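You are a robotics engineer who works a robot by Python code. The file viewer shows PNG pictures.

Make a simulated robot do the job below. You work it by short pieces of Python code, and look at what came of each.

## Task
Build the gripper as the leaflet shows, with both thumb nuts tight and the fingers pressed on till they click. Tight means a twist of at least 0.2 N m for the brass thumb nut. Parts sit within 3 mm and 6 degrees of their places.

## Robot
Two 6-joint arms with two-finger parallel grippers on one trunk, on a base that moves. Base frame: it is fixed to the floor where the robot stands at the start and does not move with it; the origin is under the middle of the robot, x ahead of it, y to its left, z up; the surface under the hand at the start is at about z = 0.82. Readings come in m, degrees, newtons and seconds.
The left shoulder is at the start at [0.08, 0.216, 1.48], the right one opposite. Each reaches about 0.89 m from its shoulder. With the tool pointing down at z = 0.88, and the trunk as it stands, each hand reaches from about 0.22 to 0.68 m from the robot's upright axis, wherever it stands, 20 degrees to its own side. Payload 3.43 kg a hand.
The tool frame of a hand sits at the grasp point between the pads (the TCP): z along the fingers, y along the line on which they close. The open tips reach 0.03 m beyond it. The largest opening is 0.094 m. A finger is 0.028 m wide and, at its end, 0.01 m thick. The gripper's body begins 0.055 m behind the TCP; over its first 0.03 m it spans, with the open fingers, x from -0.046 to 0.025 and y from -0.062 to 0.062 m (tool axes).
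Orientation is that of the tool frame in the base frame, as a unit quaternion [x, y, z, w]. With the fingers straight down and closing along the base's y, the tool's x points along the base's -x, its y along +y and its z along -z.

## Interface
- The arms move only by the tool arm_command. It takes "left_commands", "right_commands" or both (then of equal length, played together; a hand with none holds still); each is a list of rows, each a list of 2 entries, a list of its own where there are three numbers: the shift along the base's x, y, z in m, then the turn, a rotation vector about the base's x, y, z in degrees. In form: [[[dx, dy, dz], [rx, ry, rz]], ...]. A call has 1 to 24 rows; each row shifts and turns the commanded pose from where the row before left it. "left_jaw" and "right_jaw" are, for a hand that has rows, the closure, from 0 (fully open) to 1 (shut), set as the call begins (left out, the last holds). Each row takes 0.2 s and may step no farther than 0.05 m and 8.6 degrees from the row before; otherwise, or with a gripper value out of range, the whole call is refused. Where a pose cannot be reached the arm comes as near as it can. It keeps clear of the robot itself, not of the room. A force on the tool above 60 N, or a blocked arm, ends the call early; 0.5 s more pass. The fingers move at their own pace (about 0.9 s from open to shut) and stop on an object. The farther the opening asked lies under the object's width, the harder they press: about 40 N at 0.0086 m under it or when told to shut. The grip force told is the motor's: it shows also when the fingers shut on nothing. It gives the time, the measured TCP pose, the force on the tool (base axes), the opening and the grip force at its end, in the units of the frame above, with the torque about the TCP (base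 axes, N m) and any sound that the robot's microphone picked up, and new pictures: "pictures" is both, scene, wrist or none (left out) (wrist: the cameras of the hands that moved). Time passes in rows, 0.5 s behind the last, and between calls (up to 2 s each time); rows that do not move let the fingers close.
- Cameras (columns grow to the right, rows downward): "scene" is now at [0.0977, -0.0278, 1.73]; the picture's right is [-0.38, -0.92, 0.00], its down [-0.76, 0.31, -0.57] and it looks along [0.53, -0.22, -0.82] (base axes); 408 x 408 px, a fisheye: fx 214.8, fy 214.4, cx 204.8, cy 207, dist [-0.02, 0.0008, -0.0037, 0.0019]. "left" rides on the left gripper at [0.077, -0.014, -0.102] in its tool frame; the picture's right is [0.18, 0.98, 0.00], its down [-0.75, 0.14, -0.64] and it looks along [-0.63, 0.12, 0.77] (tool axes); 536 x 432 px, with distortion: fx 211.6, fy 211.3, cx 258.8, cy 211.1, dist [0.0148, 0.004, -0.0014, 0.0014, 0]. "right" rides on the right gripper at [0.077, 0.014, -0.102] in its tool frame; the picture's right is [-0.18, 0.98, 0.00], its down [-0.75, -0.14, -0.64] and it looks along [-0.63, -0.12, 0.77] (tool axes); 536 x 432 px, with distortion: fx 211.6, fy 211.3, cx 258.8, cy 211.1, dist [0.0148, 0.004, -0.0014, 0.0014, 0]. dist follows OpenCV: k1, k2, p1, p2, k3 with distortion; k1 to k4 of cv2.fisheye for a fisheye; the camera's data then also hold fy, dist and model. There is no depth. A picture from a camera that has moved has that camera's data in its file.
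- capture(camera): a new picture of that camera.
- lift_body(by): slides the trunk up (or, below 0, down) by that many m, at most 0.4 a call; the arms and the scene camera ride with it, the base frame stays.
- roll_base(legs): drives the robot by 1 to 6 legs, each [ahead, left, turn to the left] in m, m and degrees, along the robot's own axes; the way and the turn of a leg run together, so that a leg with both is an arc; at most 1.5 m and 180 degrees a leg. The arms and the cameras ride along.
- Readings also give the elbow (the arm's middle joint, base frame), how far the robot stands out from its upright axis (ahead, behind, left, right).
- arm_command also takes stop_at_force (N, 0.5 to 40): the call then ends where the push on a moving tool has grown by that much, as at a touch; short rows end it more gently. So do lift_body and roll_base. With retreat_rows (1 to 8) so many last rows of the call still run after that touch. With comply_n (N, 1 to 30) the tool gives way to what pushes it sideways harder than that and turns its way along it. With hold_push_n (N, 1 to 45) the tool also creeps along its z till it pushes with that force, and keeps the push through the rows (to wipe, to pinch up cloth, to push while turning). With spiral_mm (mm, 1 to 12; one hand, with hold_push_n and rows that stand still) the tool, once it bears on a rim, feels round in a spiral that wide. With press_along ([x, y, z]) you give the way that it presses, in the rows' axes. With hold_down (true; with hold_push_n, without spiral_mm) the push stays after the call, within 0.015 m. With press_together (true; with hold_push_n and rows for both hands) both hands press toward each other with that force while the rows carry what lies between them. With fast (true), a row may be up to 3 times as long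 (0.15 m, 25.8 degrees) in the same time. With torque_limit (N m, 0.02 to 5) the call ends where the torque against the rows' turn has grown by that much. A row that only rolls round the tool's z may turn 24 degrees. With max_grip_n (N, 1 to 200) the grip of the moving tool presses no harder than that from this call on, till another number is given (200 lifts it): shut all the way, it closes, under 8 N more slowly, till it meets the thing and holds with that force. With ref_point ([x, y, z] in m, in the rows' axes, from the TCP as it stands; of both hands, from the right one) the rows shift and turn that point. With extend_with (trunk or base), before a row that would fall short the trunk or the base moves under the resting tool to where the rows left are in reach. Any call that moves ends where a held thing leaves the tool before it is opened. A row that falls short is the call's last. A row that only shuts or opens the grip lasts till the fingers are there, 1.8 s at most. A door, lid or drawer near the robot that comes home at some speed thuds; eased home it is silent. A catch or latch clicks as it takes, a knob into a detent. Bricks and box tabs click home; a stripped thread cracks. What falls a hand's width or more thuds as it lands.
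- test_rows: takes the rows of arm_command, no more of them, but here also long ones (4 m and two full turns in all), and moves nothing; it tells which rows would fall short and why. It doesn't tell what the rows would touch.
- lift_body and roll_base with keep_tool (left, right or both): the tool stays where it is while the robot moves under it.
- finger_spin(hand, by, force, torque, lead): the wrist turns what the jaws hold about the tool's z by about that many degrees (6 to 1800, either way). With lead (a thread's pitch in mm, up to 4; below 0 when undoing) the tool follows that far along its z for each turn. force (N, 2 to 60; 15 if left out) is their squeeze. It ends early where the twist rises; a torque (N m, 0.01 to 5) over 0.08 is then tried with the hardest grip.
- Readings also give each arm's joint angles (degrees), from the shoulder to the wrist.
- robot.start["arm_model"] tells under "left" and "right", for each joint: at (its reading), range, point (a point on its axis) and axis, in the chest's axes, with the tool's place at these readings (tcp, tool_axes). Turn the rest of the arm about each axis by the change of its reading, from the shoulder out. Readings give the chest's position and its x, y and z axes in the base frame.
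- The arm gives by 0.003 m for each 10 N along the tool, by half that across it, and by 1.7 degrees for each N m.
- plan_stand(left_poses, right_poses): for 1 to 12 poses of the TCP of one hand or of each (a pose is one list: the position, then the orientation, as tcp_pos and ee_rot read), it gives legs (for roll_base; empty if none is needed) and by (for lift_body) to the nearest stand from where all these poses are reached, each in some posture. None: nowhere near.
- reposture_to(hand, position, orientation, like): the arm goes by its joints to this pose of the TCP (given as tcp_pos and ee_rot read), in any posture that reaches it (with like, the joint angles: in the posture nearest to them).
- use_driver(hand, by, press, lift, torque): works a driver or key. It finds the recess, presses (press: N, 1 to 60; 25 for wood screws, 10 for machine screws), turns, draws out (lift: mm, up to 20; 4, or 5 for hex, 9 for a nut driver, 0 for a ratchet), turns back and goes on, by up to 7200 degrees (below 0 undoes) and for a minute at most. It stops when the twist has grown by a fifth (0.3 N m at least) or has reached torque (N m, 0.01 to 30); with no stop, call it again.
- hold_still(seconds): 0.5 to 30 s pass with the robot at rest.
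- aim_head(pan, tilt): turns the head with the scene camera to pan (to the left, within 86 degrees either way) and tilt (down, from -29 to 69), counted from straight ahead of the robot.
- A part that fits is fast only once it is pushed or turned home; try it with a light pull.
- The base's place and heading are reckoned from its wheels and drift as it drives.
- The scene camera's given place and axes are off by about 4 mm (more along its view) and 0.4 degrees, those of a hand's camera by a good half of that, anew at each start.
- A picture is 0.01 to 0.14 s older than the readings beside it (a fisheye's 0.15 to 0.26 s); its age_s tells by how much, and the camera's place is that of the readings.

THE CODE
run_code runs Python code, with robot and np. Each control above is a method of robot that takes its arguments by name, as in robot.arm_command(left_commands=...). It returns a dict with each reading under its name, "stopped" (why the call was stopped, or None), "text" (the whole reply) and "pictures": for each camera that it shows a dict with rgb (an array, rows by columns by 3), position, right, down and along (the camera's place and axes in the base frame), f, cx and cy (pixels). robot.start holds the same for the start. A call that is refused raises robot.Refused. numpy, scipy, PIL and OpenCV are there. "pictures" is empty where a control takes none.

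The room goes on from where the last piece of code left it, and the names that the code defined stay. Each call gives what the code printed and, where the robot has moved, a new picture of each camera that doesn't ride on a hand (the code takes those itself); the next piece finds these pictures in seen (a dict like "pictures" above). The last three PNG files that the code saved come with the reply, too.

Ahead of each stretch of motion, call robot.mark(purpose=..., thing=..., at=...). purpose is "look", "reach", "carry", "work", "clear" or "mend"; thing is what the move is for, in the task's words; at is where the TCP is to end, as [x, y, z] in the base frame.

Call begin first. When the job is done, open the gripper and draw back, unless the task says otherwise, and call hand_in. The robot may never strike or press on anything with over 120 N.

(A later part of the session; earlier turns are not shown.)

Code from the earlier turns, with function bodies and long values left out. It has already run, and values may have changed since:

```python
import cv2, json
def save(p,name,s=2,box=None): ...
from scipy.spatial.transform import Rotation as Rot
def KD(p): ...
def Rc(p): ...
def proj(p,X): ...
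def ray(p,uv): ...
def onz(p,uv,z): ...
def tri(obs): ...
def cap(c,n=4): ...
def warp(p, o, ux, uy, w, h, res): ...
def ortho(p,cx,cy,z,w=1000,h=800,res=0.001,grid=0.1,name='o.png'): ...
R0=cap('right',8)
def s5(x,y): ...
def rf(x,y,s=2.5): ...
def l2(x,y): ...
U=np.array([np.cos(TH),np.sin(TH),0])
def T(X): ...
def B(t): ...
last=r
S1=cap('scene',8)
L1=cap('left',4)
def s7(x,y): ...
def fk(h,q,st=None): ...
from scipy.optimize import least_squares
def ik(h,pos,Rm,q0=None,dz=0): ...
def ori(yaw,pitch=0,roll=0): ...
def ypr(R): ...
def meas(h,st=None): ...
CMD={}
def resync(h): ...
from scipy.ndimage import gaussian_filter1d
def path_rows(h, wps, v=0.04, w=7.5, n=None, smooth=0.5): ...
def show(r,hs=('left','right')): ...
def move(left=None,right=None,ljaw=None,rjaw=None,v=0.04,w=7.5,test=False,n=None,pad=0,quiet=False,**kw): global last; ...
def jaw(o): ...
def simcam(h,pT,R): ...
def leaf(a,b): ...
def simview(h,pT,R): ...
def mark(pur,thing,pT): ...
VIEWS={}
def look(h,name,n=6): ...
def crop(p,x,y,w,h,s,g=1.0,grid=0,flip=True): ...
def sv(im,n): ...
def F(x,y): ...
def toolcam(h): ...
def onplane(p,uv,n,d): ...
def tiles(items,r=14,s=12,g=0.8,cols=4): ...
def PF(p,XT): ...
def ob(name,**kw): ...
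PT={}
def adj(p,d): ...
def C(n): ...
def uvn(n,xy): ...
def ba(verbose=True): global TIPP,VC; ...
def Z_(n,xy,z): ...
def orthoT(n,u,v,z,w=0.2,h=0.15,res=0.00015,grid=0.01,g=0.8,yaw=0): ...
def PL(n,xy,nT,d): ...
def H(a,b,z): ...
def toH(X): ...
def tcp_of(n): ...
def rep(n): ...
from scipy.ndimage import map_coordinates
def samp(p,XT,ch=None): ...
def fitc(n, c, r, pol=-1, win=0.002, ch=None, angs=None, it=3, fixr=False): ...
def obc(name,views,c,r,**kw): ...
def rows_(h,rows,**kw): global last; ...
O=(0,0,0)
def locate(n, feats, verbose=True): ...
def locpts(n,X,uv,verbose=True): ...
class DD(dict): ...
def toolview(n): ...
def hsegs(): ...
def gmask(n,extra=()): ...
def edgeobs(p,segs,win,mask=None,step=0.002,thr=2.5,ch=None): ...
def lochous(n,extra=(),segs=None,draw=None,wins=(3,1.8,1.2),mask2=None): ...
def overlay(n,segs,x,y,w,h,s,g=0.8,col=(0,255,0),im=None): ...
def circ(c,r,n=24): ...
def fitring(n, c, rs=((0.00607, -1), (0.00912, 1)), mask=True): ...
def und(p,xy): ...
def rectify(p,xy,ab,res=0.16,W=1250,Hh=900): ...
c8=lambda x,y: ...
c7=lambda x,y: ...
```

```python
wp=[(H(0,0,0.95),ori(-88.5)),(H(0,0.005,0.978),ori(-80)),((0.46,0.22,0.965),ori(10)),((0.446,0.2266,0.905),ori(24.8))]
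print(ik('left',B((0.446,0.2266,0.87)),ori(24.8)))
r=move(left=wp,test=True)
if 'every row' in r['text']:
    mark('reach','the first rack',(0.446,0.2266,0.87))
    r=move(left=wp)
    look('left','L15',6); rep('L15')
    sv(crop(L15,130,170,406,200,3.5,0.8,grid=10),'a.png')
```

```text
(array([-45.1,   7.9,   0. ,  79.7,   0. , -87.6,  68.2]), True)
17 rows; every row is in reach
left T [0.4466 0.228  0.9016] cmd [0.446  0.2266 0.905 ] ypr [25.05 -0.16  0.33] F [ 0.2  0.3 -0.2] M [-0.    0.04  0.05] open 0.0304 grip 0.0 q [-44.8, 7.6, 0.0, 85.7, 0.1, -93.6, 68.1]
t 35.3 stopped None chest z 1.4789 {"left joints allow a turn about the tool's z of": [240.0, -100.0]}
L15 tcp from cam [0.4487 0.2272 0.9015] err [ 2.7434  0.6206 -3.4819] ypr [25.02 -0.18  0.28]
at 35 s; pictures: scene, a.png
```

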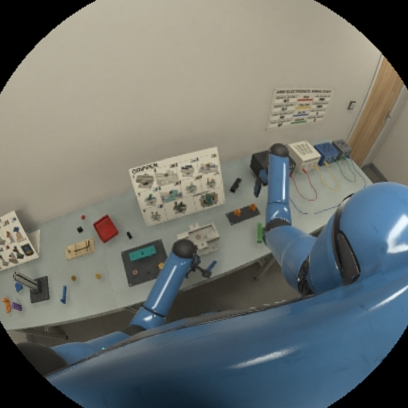

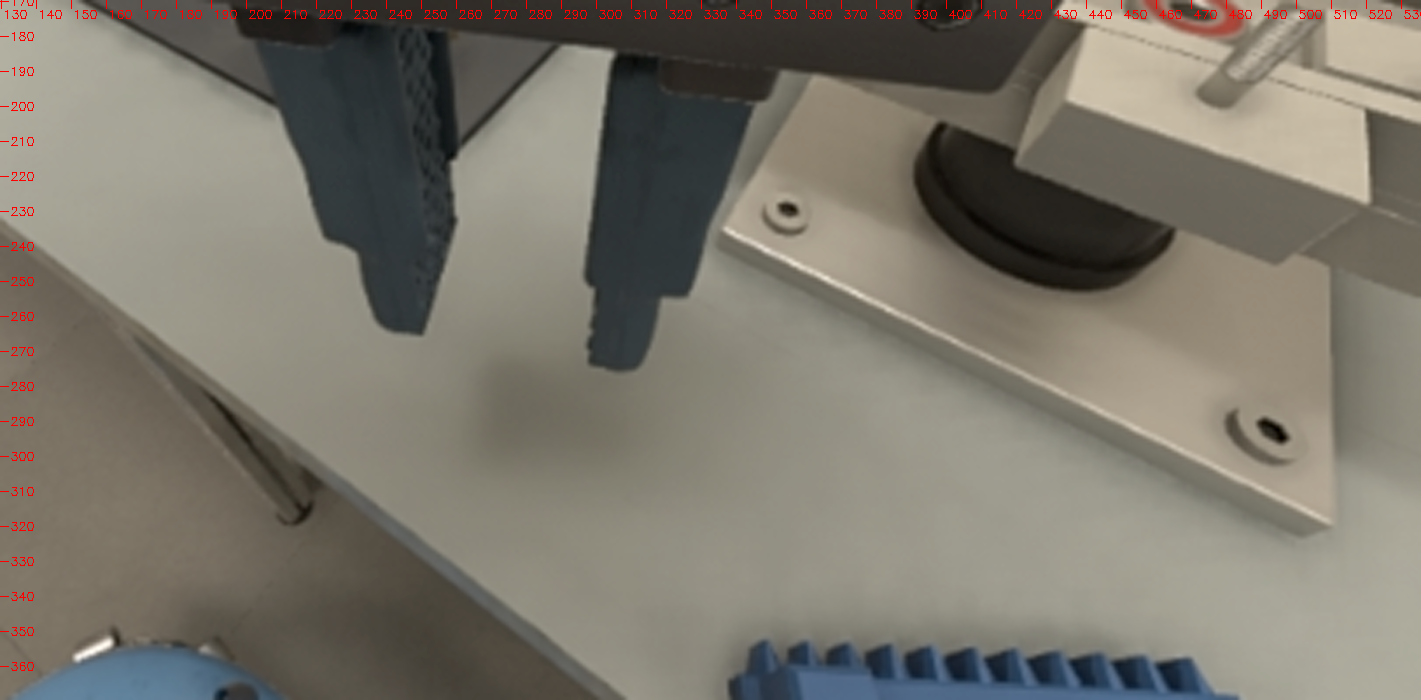

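```python
look('scene','S3',8)
sv(crop(L15,0,100,536,332,2.6,0.8,grid=20),'a.png')
sv(np.hstack([crop(S2,160,215,80,80,8,0.8,10),crop(S3,160,215,80,80,8,0.8,10)]),'b.png')
look('left','L15b',4)
print(np.abs(L15b['rgb'].astype(float)-L15['rgb']).max(), last['text'])
sv(crop(L15b,325,335,180,70,8,0.7,10),'c.png')
```

```text
6.0 clock: 35.3
left_tcp_pos: [0.4887, -0.1124, 0.9016]
left_ee_rot: [0.13, 0.991, 0.003, -0.001]
left_force: [0.3, 0.1, -0.2]
left_ft_torque: [0.02, 0.03, 0.05]
left_opening: 0.0304
left_finger_force: 0.0
left_joint angles: [-44.8, 7.6, 0.0, 85.7, 0.1, -93.6, 68.1]
left_elbow: [0.452, 0.2028, 1.1258]
right_tcp_pos: [0.3545, -0.5578, 1.0313]
right_ee_rot: [0.343, 0.939, -0.001, 0.0]
right_force: [-0.2, -0.2, 0.2]
right_ft_torque: [0.01, 0.01, -0.02]
right_opening: 0.094
right_finger_force: 0.1
right_joint angles: [32.0, 31.5, 0.0, 73.5, -0.1, -104.9, -30.3]
right_elbow: [0.2484, -0.2624, 1.1898]
left joints allow a turn about the tool's z of: [240.0, -100.0]
trunk travel left (down, up): [-0.811, 0.029]
robot x, y, heading: [0.2447, 0.1665, -38.3]
stands out: [0.588, 0.412, 0.372, 0.563]
chest position: [0.2448, 0.1667, 1.4789]
chest axes: [[0.7847, -0.6198, -0.0001], [0.6198, 0.7847, 0.0], [0.0, -0.0001, 1.0]]
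head pan, tilt: [-22.4, 55.1]
at 35 s; pictures: a.png, b.png, c.png
```

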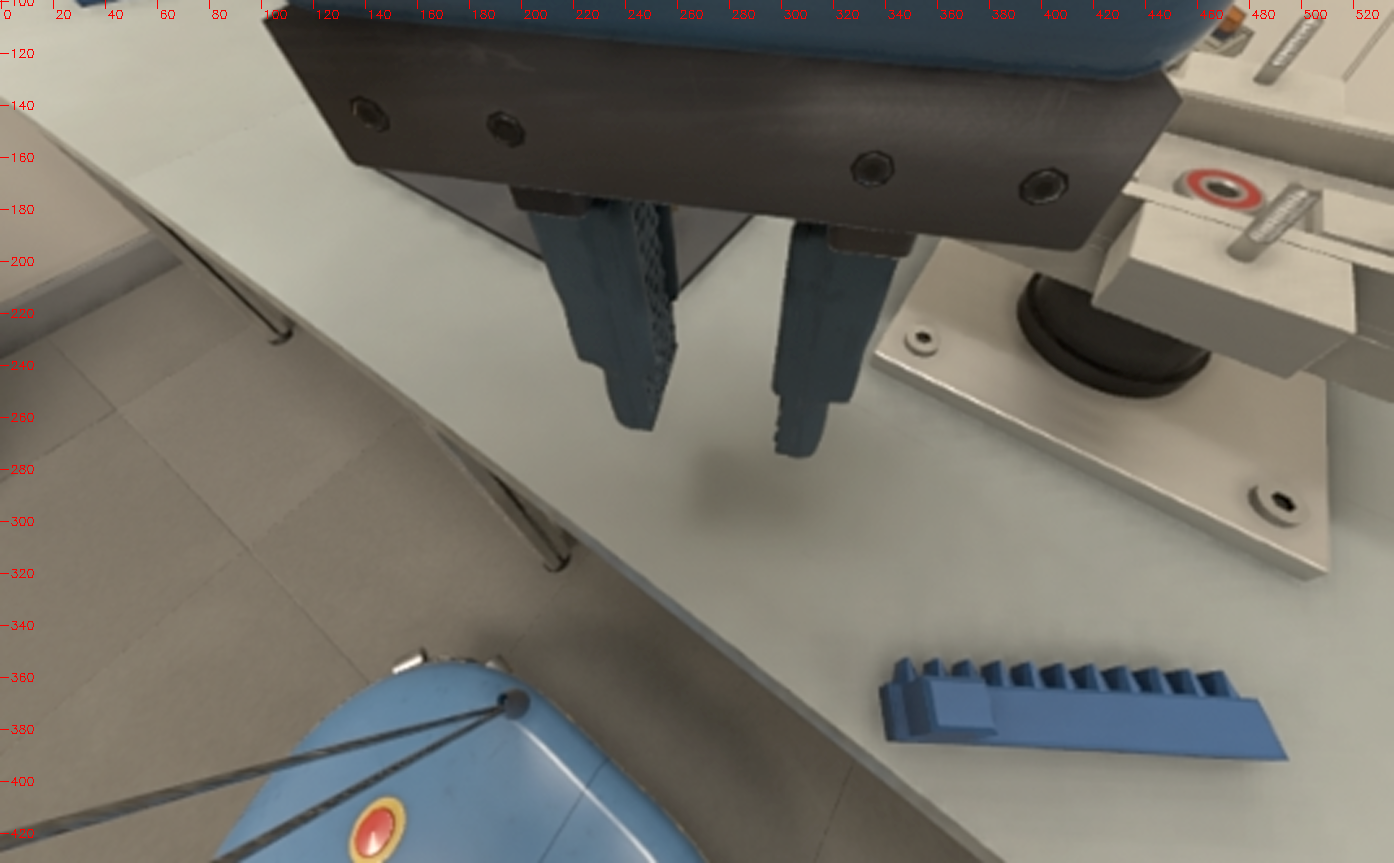

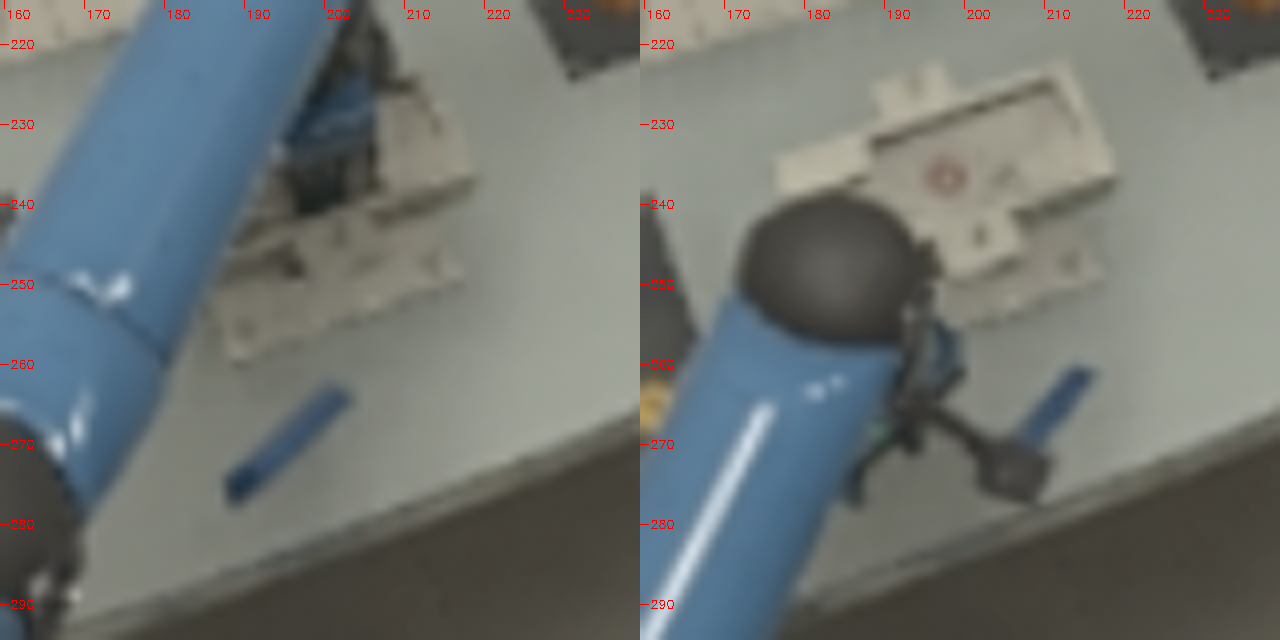

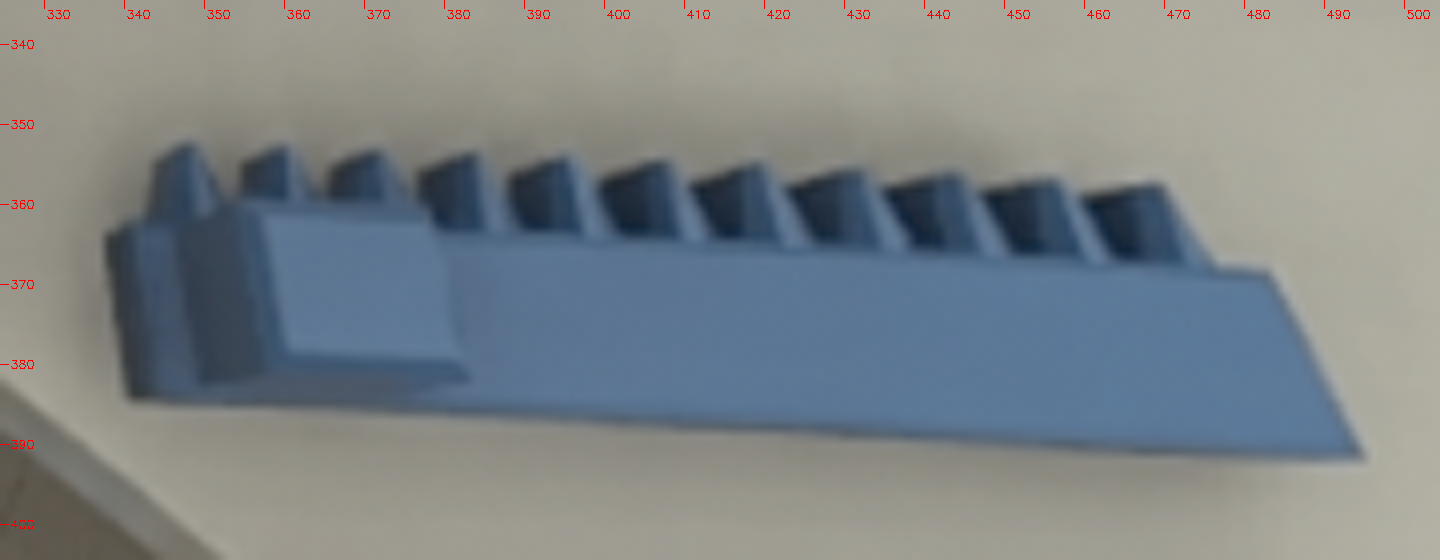

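```python
lochous('L15',wins=(4,2.5,1.5,1.2))
for z in (0.8345,0.836):
    q=Z_('L15',[(483.3,368.3),(495.3,392),(343.3,384.7),(340.3,362.2),(346.3,362.3),(349.5,382.7)],z); print(q, np.linalg.norm(q[1]-q[2]),np.linalg.norm(q[0]-q[1]),np.linalg.norm(q[2]-q[3]),np.degrees(np.arctan2(*(q[1]-q[2])[[1,0]])))
for z in (0.850,0.853,0.856):
    q=Z_('L15',[(357.3,361.2),(378.3,362.4),(381.6,379.6),(360,378.3)],z); print(z,q.mean(0),np.linalg.norm(q[1]-q[0]),np.linalg.norm(q[1]-q[2]))
print(tri([(C('L9'),F(389.2,333.2)),(C('L14'),F(399,328.3))]))
print(Z_('L4',[(520,419.3),(535,397),(509,431)],0.8355))
sv(overlay('L15',hsegs(),400,90,136,170,6),'a.png')
```

```text
L15 edges 56 med res 0.28 vc [-0.53 -0.59  0.1   0.03  0.01  0.03]
L15 tcp from cam [0.4487 0.2266 0.901 ] err [ 2.687  -0.0424 -3.9718] ypr [25.01 -0.21  0.3 ]
[[0.4742 0.0844 0.8345]
 [0.4648 0.0782 0.8345]
 [0.414  0.1522 0.8345]
 [0.4235 0.1585 0.8345]
 [0.4257 0.1553 0.8345]
 [0.4171 0.1495 0.8345]] 0.08976160923339438 0.011270569103648594 0.011408428571891387 -55.5305618398265
[[0.4734 0.0853 0.836 ]
 [0.464  0.0792 0.836 ]
 [0.4137 0.1525 0.836 ]
 [0.4231 0.1587 0.836 ]
 [0.4254 0.1556 0.836 ]
 [0.4168 0.1498 0.836 ]] 0.08895805585984418 0.0111696740338921 0.011306299372736698 -55.53056183982655
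0.85 [0.4263 0.1455 0.85  ] 0.01224159454572656 0.008006061545348168
0.853 [0.4255 0.1462 0.853 ] 0.012000077506274267 0.007848108243196008
0.856 [0.4247 0.1469 0.856 ] 0.011758560466821819 0.007690154941043719
(array([ 0.4571, -0.1887,  0.8287]), [array([0.1, 0.1]), array([-0.1, -0.1])])
[[0.4529 0.2233 0.8355]
 [0.4634 0.2028 0.8355]
 [0.4479 0.2354 0.8355]]
at 35 s; pictures: a.png
```

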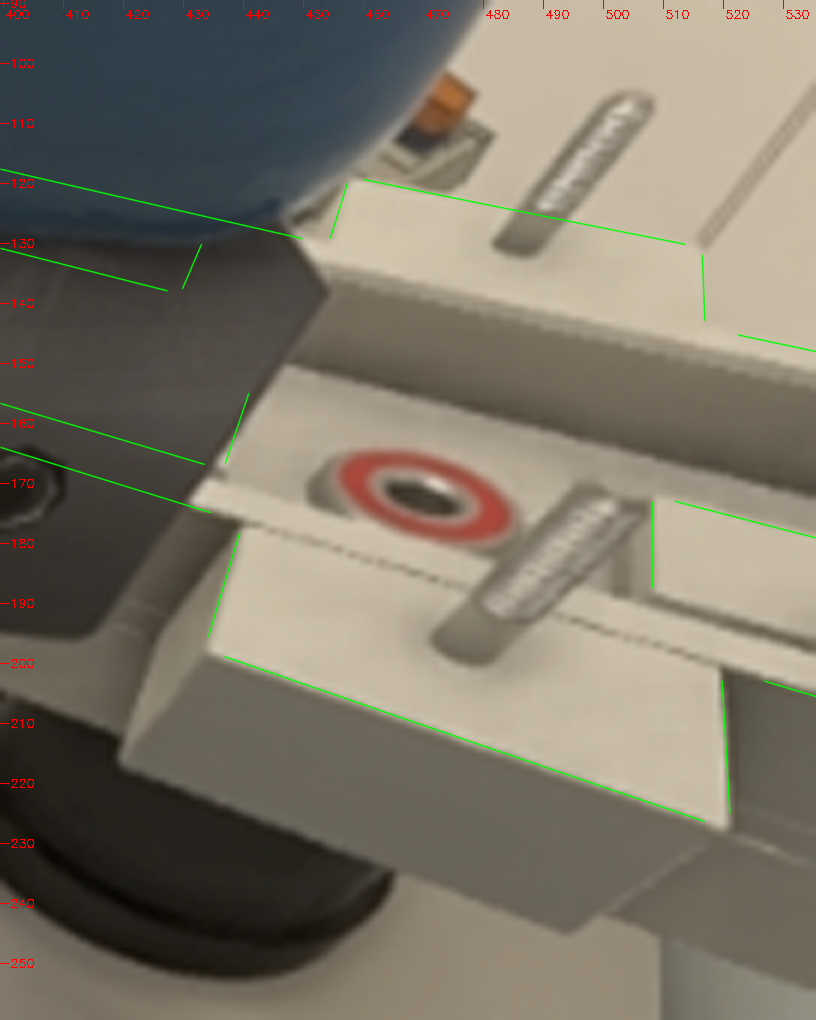

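```python
def sync(n,gain=0.6):
    h=VIEWS[n]['hand']; t,R=tcp_of(n); p,Rq=CMD[h]
    CMD[h]=(p+gain*(B(t)-p),Rot.from_rotvec(gain*Rot.from_matrix(R@Rq.T).as_rotvec()).as_matrix()@Rq)
sync('L15',0.7)
wp=[((0.428,0.157,0.90),ori(33)),((0.425,0.1464,0.888),ori(34.5))]
r=move(left=wp+[((0.425,0.1464,0.868),ori(34.5))],test=True)
def racksegs(c,hd,ztop,tilt=(0,0),post=True,teeth=False):
    R=Rot.from_euler('ZYX',[hd,tilt[0],tilt[1]],degrees=True).as_matrix(); o=np.array([c[0],c[1],ztop])
    f=lambda s,t,z:o+R@np.array([s,t,z])*1e-3   # origin: post centre at the bar's top
    S=[(f(9,-5.65,0),f(78,-5.65,0)),(f(9,5.65,0),f(78,5.65,0)),(f(79,-5,0),f(79,5,0)),(f(-11,-5,0),f(-11,5,0))]
    if post: S+=[(f(-5.5,4,18),f(5.5,4,18)),(f(-5.5,-4,18),f(5.5,-4,18)),(f(6,-3.5,18),f(6,3.5,18)),(f(-6,-3.5,18),f(-6,3.5,18))]
    if teeth: S+=[(f(34+7.854*k,5.65,0),f(34+7.854*k,12,0)) for k in range(-5,6)]
    return S
if 'every row' in r['text']:
    mark('reach','the first rack',(0.425,0.1464,0.8685))
    r=move(left=wp,v=0.03)
    look('left','L16',6); lochous('L16',wins=(4,2.5,1.5,1.2))
    sv(overlay('L16',hsegs()+racksegs((0.425,0.1464),-55.5,0.8345,teeth=True),180,170,260,130,5.5),'a.png')
```

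```text
4 rows; every row is in reach
left T [0.4234 0.1472 0.8879] cmd [0.425  0.1464 0.888 ] ypr [34.38  0.12 -0.11] F [-0.  -0.3  0.5] M [0.   0.03 0.  ] open 0.0304 grip 0.1 q [-54.6, 15.0, 0.0, 73.3, -0.1, -88.3, 87.3]
t 36.7 stopped None chest z 1.4789 {"left joints allow a turn about the tool's z of": [260.0, -80.0]}
L16 edges 40 med res 0.16 vc [ 0.1  -0.2   0.07  0.    0.    0.  ]
L16 tcp from cam [0.4247 0.1459 0.8871] err [-0.2912 -0.4637 -0.9338] ypr [34.49  0.13 -0.05]
at 37 s; pictures: scene, a.png
```

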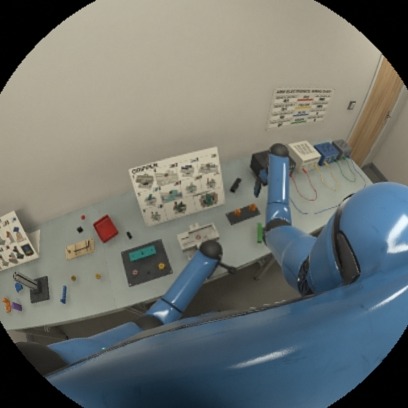

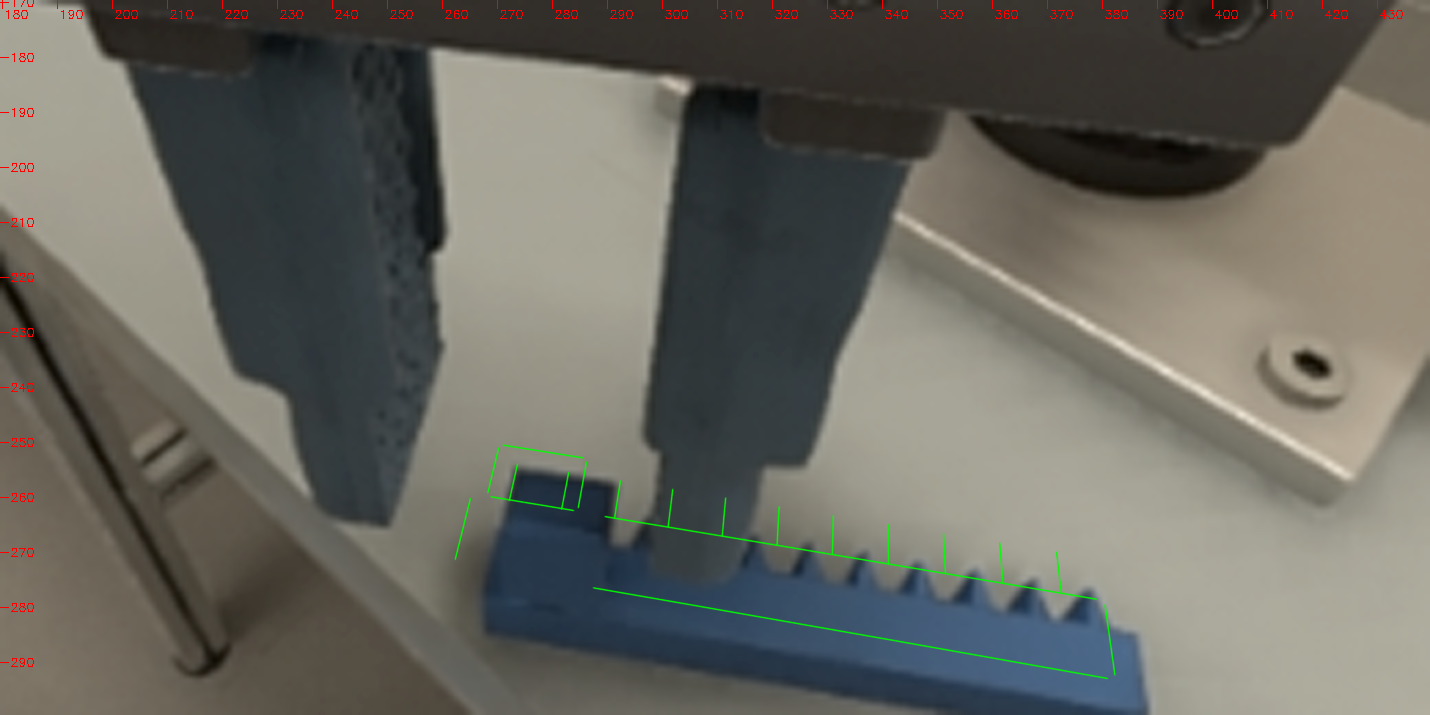

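```python
r=robot.hold_still(seconds=0.5); last=r
look('left','L17',6); lochous('L17',wins=(4,2.5,1.5,1.2))
def fitmodel(ns,fn,x0,sig,wins=(4,2.5,1.5,1.2),extra=(),thr=1.2,step=0.0015,ch=None,usemask=True):
    x=np.array(x0,float); x0=x.copy(); ns=[ns] if not isinstance(ns,list) else ns
    cams=[(C(n),gmask(n,extra) if usemask else None) if isinstance(n,str) else n for n in ns]
    for win in wins:
        O_=[]
        for p,m in cams:
            o=edgeobs(p,fn(x),win,m,step=step,thr=thr,ch=ch)
            if o: O_.append((p,np.array([a[0] for a in o]),np.array([a[1] for a in o])[:,None],np.array([a[2] for a in o]),np.array([a[3] for a in o])))
        def f(x):
            S=np.array([s[:2] for s in fn(x)]); return np.concatenate([((proj(p,B(S[i,0]+t*(S[i,1]-S[i,0])))-Q)*N).sum(1) for p,i,t,Q,N in O_])
        w=np.ones(len(f(x)))
        for it in range(4):
            x=least_squares(lambda x:np.r_[f(x)*w,(x-x0)/np.array(sig)],x,x_scale=np.array(sig)).x; e=f(x); w=1/np.sqrt(1+(e/(0.25*win))**2)
    print('fit',x,'n',len(e),'med %.2f'%np.median(np.abs(e))); return x
fn=lambda x:racksegs(x[:2],x[2],x[3])
xa=fitmodel('L16',fn,[0.4235,0.141,-55.5,0.8345],[.005,.005,3,.0003])
xb=fitmodel('L17',fn,[0.4235,0.141,-55.5,0.8345],[.005,.005,3,.0003])
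sv(overlay('L17',racksegs(xb[:2],xb[2],xb[3],teeth=True),240,230,160,85,9,g=0.6),'a.png')
```

```text
L17 edges 40 med res 0.17 vc [ 0.1  -0.15  0.02  0.    0.    0.  ]
L17 tcp from cam [0.4248 0.146  0.8871] err [-0.1647 -0.3899 -0.9193] ypr [34.46  0.1  -0.1 ]
fit [  0.4241   0.1401 -55.305    0.8345] n 103 med 0.22
fit [  0.4243   0.1403 -55.5867   0.8345] n 106 med 0.32
at 37 s; pictures: scene, a.png
```

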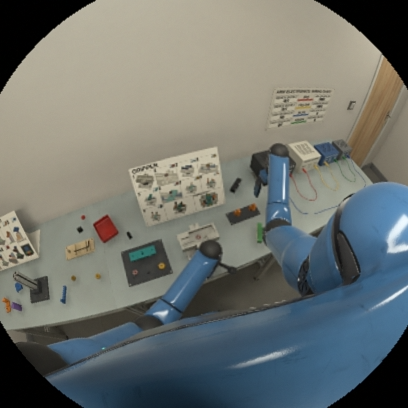

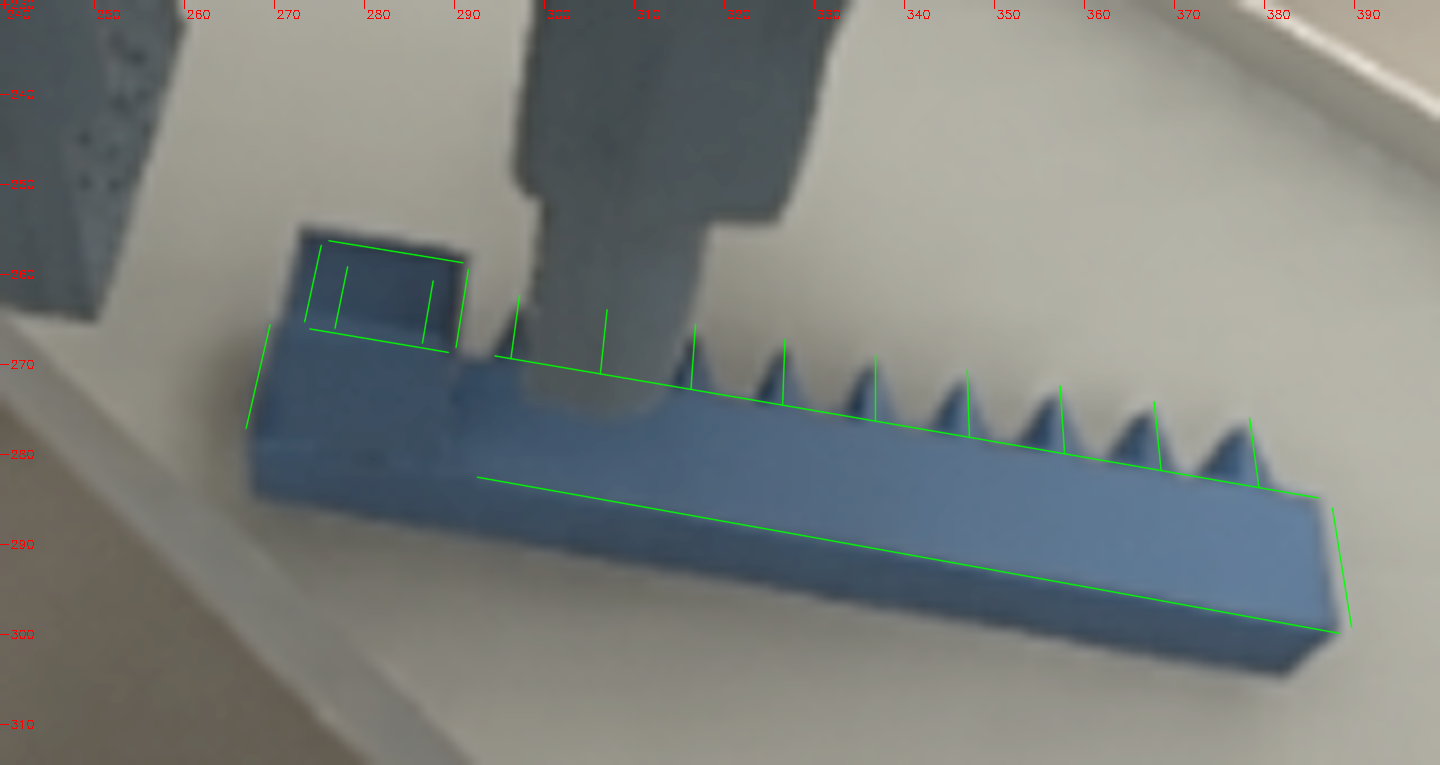

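```python
sync('L17')
r=move(left=[((0.4238,0.141,0.882),ori(34.5)),((0.4238,0.141,0.8685),ori(34.5))],v=0.012)
r=rows_('left',[(O,O)],left_jaw=1,max_grip_n=35)
look('left','L18',6); rep('L18')
def tvm(n): return (toolview(n),gmask(n))
fn=lambda x:racksegs(x[:2],x[2],x[3])
BL=(-1,0,1)
xh=fitmodel([tvm('L18')],fn,[0,0,-90,-0.034],[.003,.0003,3,.002],wins=(3,2,1.2))
sv(overlay(toolview('L18'),racksegs(xh[:2],xh[2],xh[3],teeth=True),240,220,160,85,9,g=0.6),'a.png')
```

```text
left T [0.4223 0.1428 0.8691] cmd [0.4238 0.141  0.8685] ypr [34.38  0.12 -0.11] F [-0.9 -0.6 -0.5] M [-0.01  0.02 -0.03] open 0.0304 grip 0.0 q [-55.1, 16.2, 0.0, 68.4, -0.1, -84.4, 87.8]
t 38.1 stopped None chest z 1.4789 {"left joints allow a turn about the tool's z of": [260.0, -80.0]}
left T [0.4224 0.1431 0.8693] cmd [0.4238 0.141  0.8685] ypr [34.38  0.12 -0.11] F [-0.3  0.   1.6] M [ 0.    0.   -0.01] open 0.013 grip 23.4 q [-55.0, 16.1, 0.0, 68.4, -0.1, -84.5, 87.7]
t 39.2 stopped None chest z 1.4789 {'left_mean force': [-0.02, 0.29, 0.22], 'right_mean force': [-0.16, -0.1, -0.03], "left joints allow a turn about the tool's z of": [260.0, -80.0]}
L18 tcp from cam [0.4222 0.1416 0.8701] err [-1.6354  0.6377  1.6075] ypr [34.33  0.16  0.03]
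fit [ -0.0004   0.     -89.7951  -0.0346] n 77 med 0.12
at 39 s; pictures: scene, a.png
```

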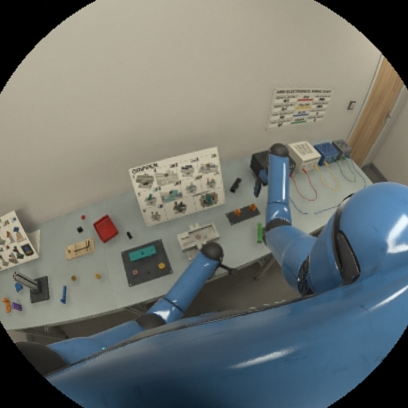

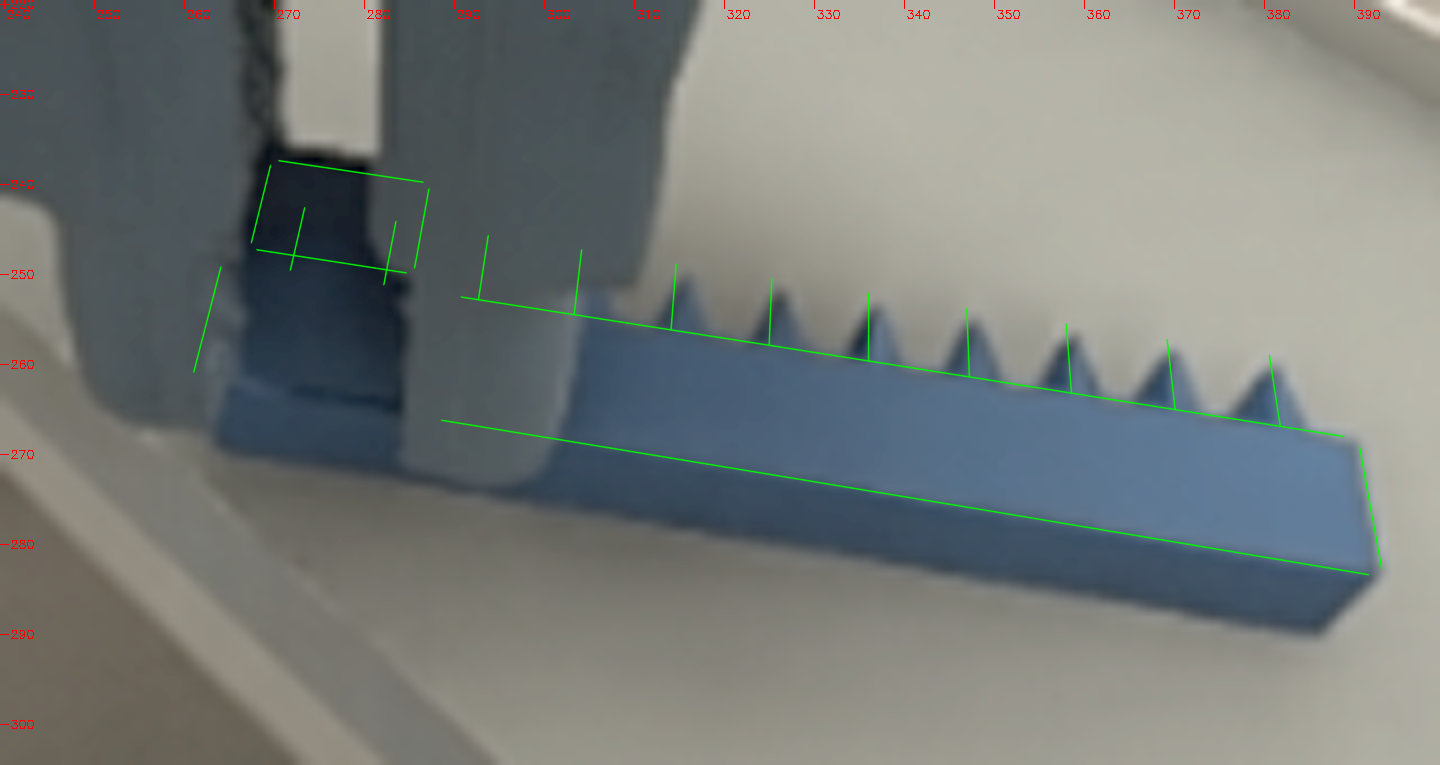

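```python
tv=toolview('L18'); print(T(onplane(tv,[F(386.3,290.3),F(320,277.7)],U,-0.0060)))
sync('L18',0.5)
wp=[((0.428,0.145,0.93),ori(30)),((0.47,0.165,0.992),ori(15)),(H(-0.0243,0.0543,0.992),ori(1.5)),(H(-0.0243,0.0543,0.963),ori(1.4))]
r=move(left=wp,test=True)
if 'every row' in r['text']:
    mark('carry','the first rack',H(-0.0243,0.0543,0.943))
    r=move(left=wp,v=0.035)
    RB=[(-.014,.008,-.081,.012,.013,.05)]
    look('left','L19',6); lochous('L19',RB)
    fn2=lambda x:racksegs(x[:2],x[2],x[3],tilt=(x[4],0),post=False)
    xh2=fitmodel([tvm('L19')],fn2,np.r_[xh,0],[.001,.0003,2,.0003,0.5],wins=(2,1.2))
    sv(overlay('L19',hsegs(),210,190,270,170,5),'a.png')
    sv(overlay(toolview('L19'),racksegs(xh[:2],xh[2],xh[3],teeth=True),240,220,160,85,9,g=0.6),'b.png')
```

```text
[[-0.006  -0.0787 -0.0455]
 [-0.006  -0.0324 -0.0439]]
8 rows; every row is in reach
left T [0.5536 0.1936 0.9647] cmd [0.5537 0.1925 0.963 ] ypr [ 1.21 -0.18 -0.18] F [ 0.1 -0.1  0.5] M [ 0.03 -0.04 -0.01] open 0.013 grip 35.2 q [-39.3, 24.9, 0.0, 72.3, 0.3, -97.3, 39.0]
t 41.5 stopped None chest z 1.4789 {"left joints allow a turn about the tool's z of": [210.0, -130.0]}
L19 edges 208 med res 0.20 vc [ 0.53 -0.41 -0.42  0.03  0.01 -0.  ]
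L19 tcp from cam [0.5534 0.1926 0.965 ] err [-0.3039  0.0323  1.9658] ypr [ 1.31 -0.27 -0.16]
fit [ -0.0003   0.     -89.8654  -0.0346  -0.0026] n 73 med 0.15
at 41 s; pictures: scene, a.png, b.png
```

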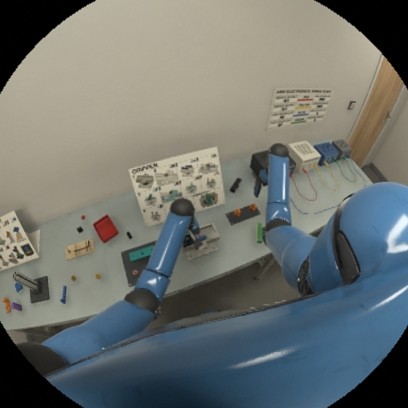

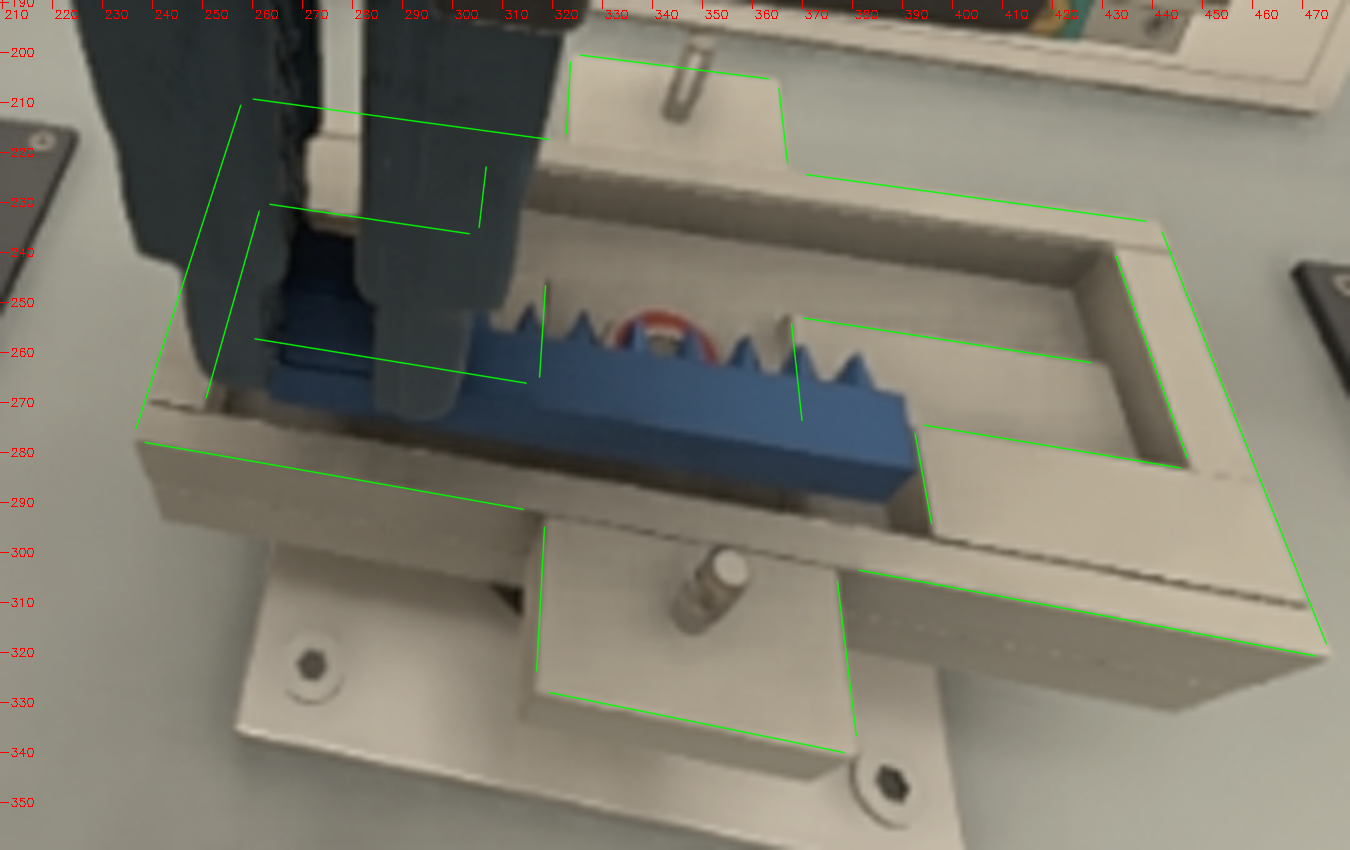

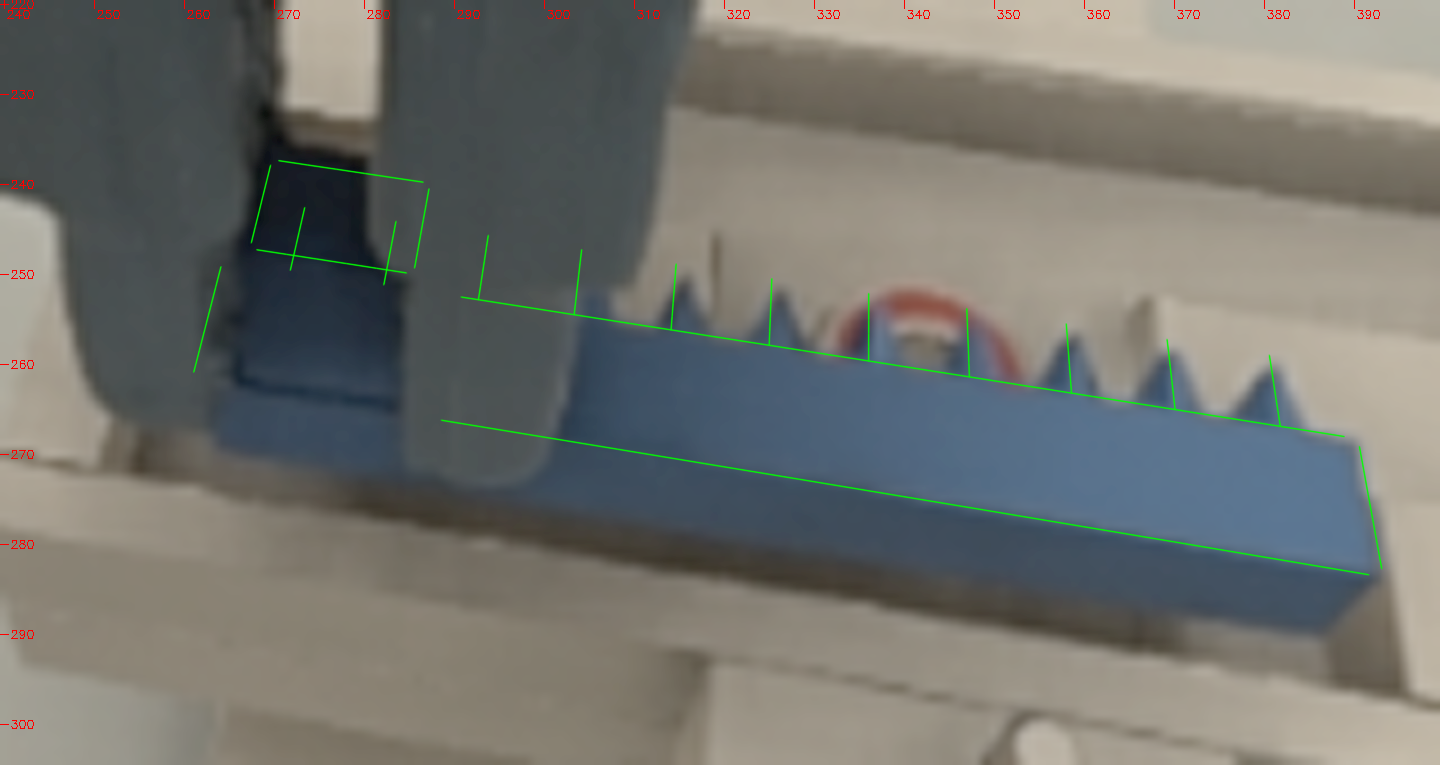

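```python
print(toH(tcp_of('L19')[0]))
r=rows_('left',[((0.0013,0.0004,-0.004),(0.15,-0.2,0)),((0,0,-0.003),O),((0,0,-0.002),O),((0,0,-0.002),O),((0,0,-0.003),O),((0,0,-0.003),O)]+[((0,0,-0.0012),O)]*9,stop_at_force=3)
look('left','L20',4); lochous('L20',RB); print(toH(tcp_of('L20')[0]))
x=fitmodel('L20',fn2,np.r_[tcp_of('L20')[0][:2],-88.5,tcp_of('L20')[0][2]-0.0346,0],[.001,.001,2,.0003,0.5],wins=(2,1.2)); print(toH([x[0],x[1],x[3]]))
sv(overlay('L20',hsegs(),210,180,270,150,5),'a.png')
```

```text
[[-0.0246  0.0543  0.965 ]]
left T [0.554  0.1931 0.9451] cmd [0.5539 0.1931 0.9447] ypr [ 1.32 -0.    0.  ] F [-0.6  0.1  1.4] M [-0.04 -0.03  0.03] open 0.013 grip 35.1 q [-39.5, 25.0, 0.0, 68.6, -0.1, -93.6, 39.2]
t 44.0 stopped stopped in row 10 (left hand): the force on the tool changed by as much as was asked; the commanded pose now lies on the row's line, as far along as the tool got chest z 1.4789 {"left joints allow a turn about the tool's z of": [210.0, -130.0], 'stopped in row 10 (left hand)': "the force on the tool changed by as much as was asked; the commanded pose now lies on the row's line, as far along as the tool got"}
L20 edges 164 med res 0.20 vc [ 0.41  0.37 -0.58  0.01 -0.02  0.03]
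L20 tcp from cam [0.5535 0.1918 0.9443] err [-0.4372 -1.3193 -0.3529] ypr [1.35 0.04 0.08]
[[-0.0245  0.0535  0.9443]]
fit [  0.5531   0.1923 -88.5603   0.9097   0.0365] n 75 med 0.24
[[-0.0249  0.054   0.9097]]
at 44 s; pictures: scene, a.png
```

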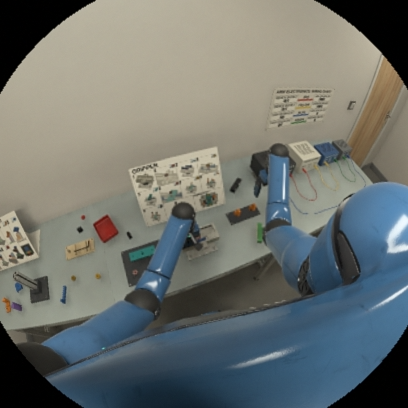

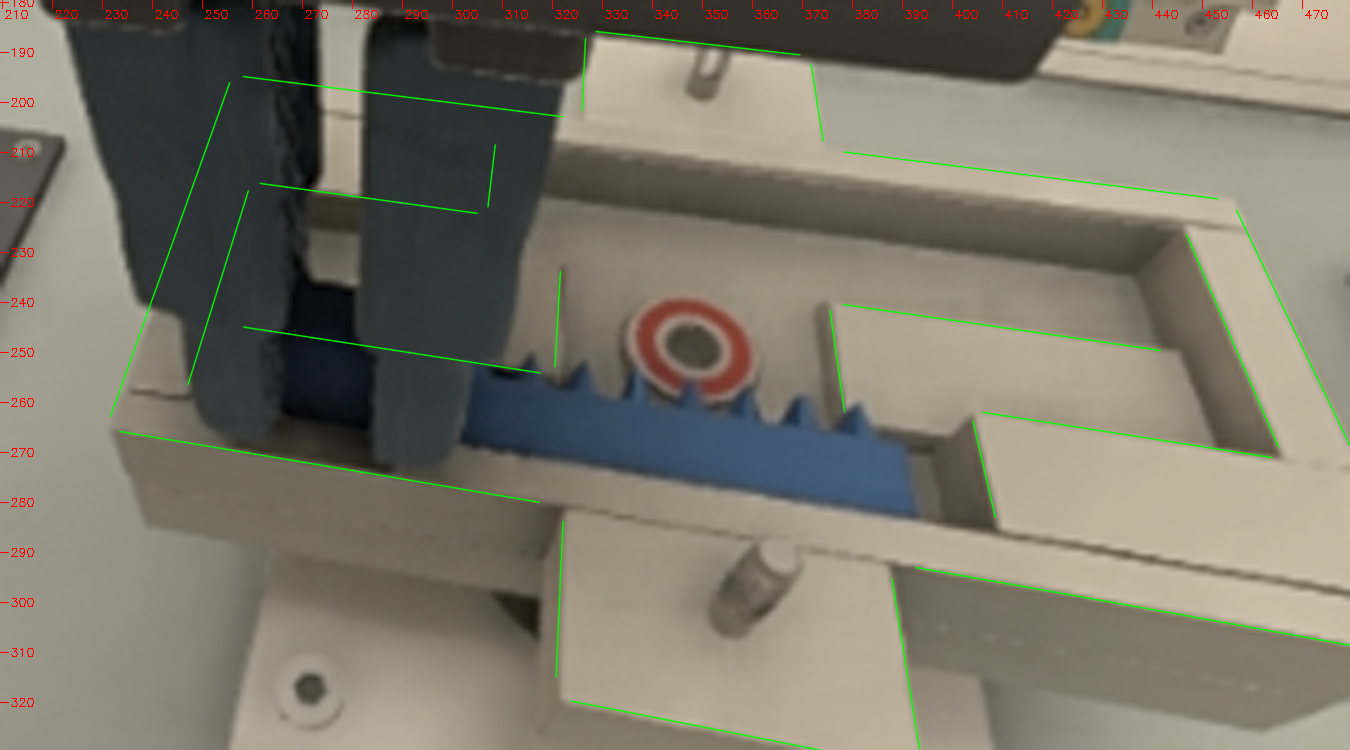

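```python
print('column',Z_('S2',[(36,287.5)],0.86),Z_('S2',[(46.5,276),(49,299),(31,302.5)],0.825))
mark('clear','the first rack',H(-0.0243,0.0543,0.985))
sync('L20')
r=rows_('left',[(O,O),(O,O),((0,0,0.006),O),((0,0,0.018),O),((0,0,0.016),O)],left_jaw=jaw(0.03))
look('left','L21',6); lochous('L21')
x=fitmodel('L21',fn,[0.5531,0.1923,-88.5,0.909],[.002,.002,2,.002],wins=(2,1.2)); print(toH([x[0],x[1],x[3]]))
sv(overlay('L21',racksegs(x[:2],x[2],x[3],teeth=True),230,235,180,90,8,g=0.7),'a.png')
```

```text
column [[0.5838 1.0214 0.86  ]] [[0.6507 0.9666 0.825 ]
 [0.5211 0.96   0.825 ]
 [0.5215 1.1004 0.825 ]]
left T [0.5553 0.193  0.9837] cmd [0.5537 0.1923 0.9845] ypr [ 1.32  0.15 -0.07] F [ 0.8 -0.1  1. ] M [-0.01  0.02  0.  ] open 0.0296 grip 0.1 q [-39.4, 25.0, 0.0, 75.7, -0.1, -100.7, 39.1]
t 45.7 stopped None chest z 1.4789 {"left joints allow a turn about the tool's z of": [210.0, -130.0]}
L21 edges 293 med res 0.11 vc [ 1.09 -0.17  0.44  0.02  0.02  0.01]
L21 tcp from cam [0.5533 0.193  0.9844] err [-0.4009  0.7068 -0.0522] ypr [1.38 0.04 0.13]
fit [  0.5532   0.1921 -88.5742   0.9093] n 101 med 0.23
[[-0.0248  0.0539  0.9093]]
at 46 s; pictures: scene, a.png
```

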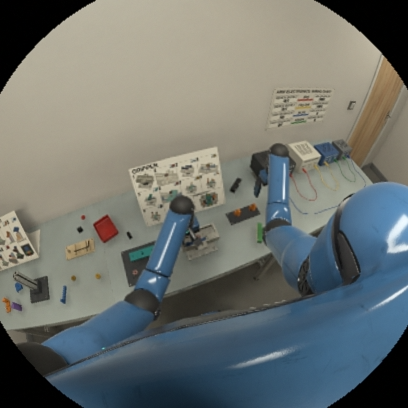

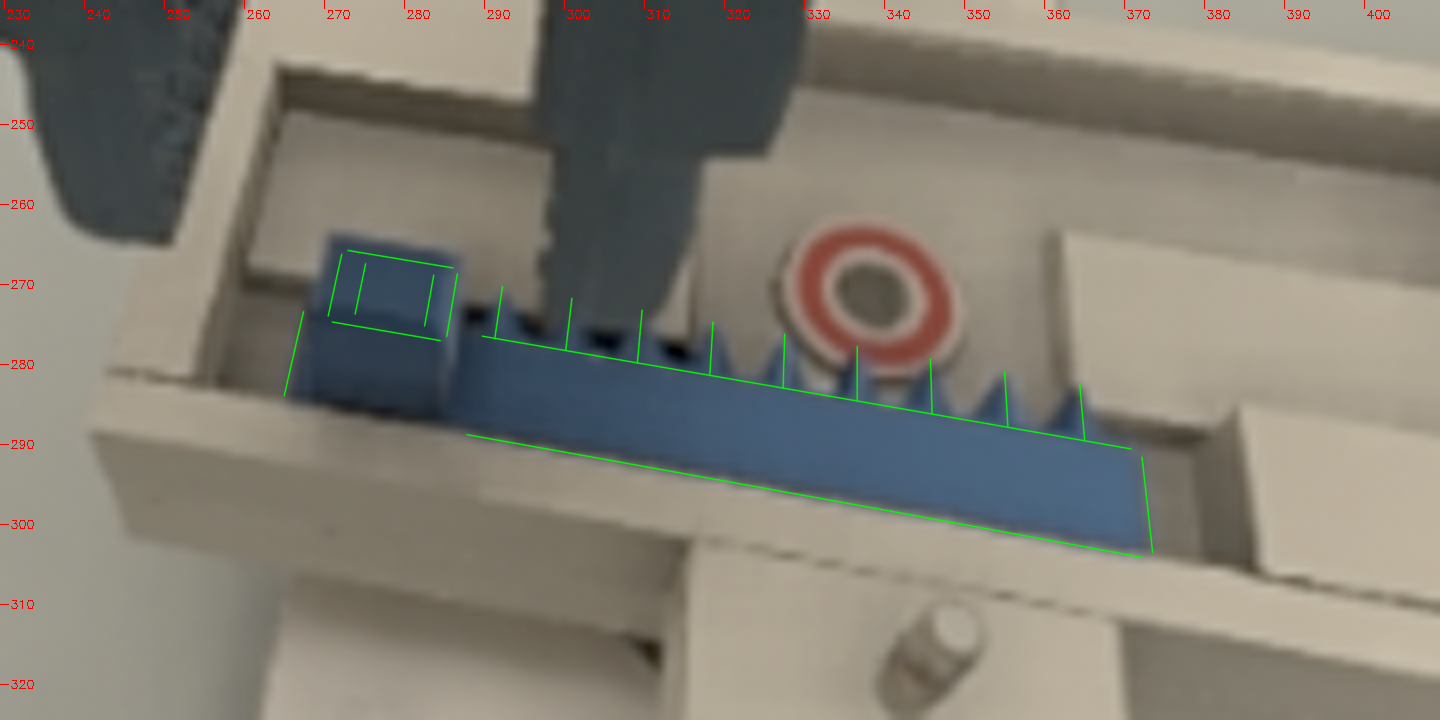

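```python
sync('L21')
wp=[((0.54,0.32,0.98),ori(-18)),((0.49,0.83,0.935),ori(-100)),((0.486,0.855,0.90),ori(-103))]
print(ik('left',B((0.486,0.855,0.868)),ori(-103),[40,25,0,60,0,-90,-140]))
r=move(left=wp,test=True,v=0.046)
if 'every row' in r['text']:
    mark('reach','the second rack',(0.486,0.855,0.869))
    r=move(left=wp,v=0.046)
    look('left','L22',6); rep('L22')
    sv(overlay('L22',racksegs((0.486,0.855),-13,0.8345,teeth=True),100,170,300,170,4.5),'a.png')
```

```text
(array([  45. ,   23.2,    0. ,   57.5,   -0. ,  -80.7, -149.7]), True)
16 rows; every row is in reach
left T [0.4869 0.8591 0.8994] cmd [0.486 0.855 0.9  ] ypr [-103.17    0.07    0.22] F [-0.2 -0.6 -0.4] M [0.01 0.01 0.04] open 0.0296 grip 0.0 q [45.5, 22.4, 0.0, 64.5, 0.2, -86.8, -150.3]
t 49.4 stopped None chest z 1.4789 {"left joints allow a turn about the tool's z of": [20.0, -320.0]}
L22 tcp from cam [0.4854 0.8609 0.9   ] err [-0.5963  5.9099 -0.0184] ypr [-103.18    0.09    0.24]
at 49 s; pictures: scene, a.png
```

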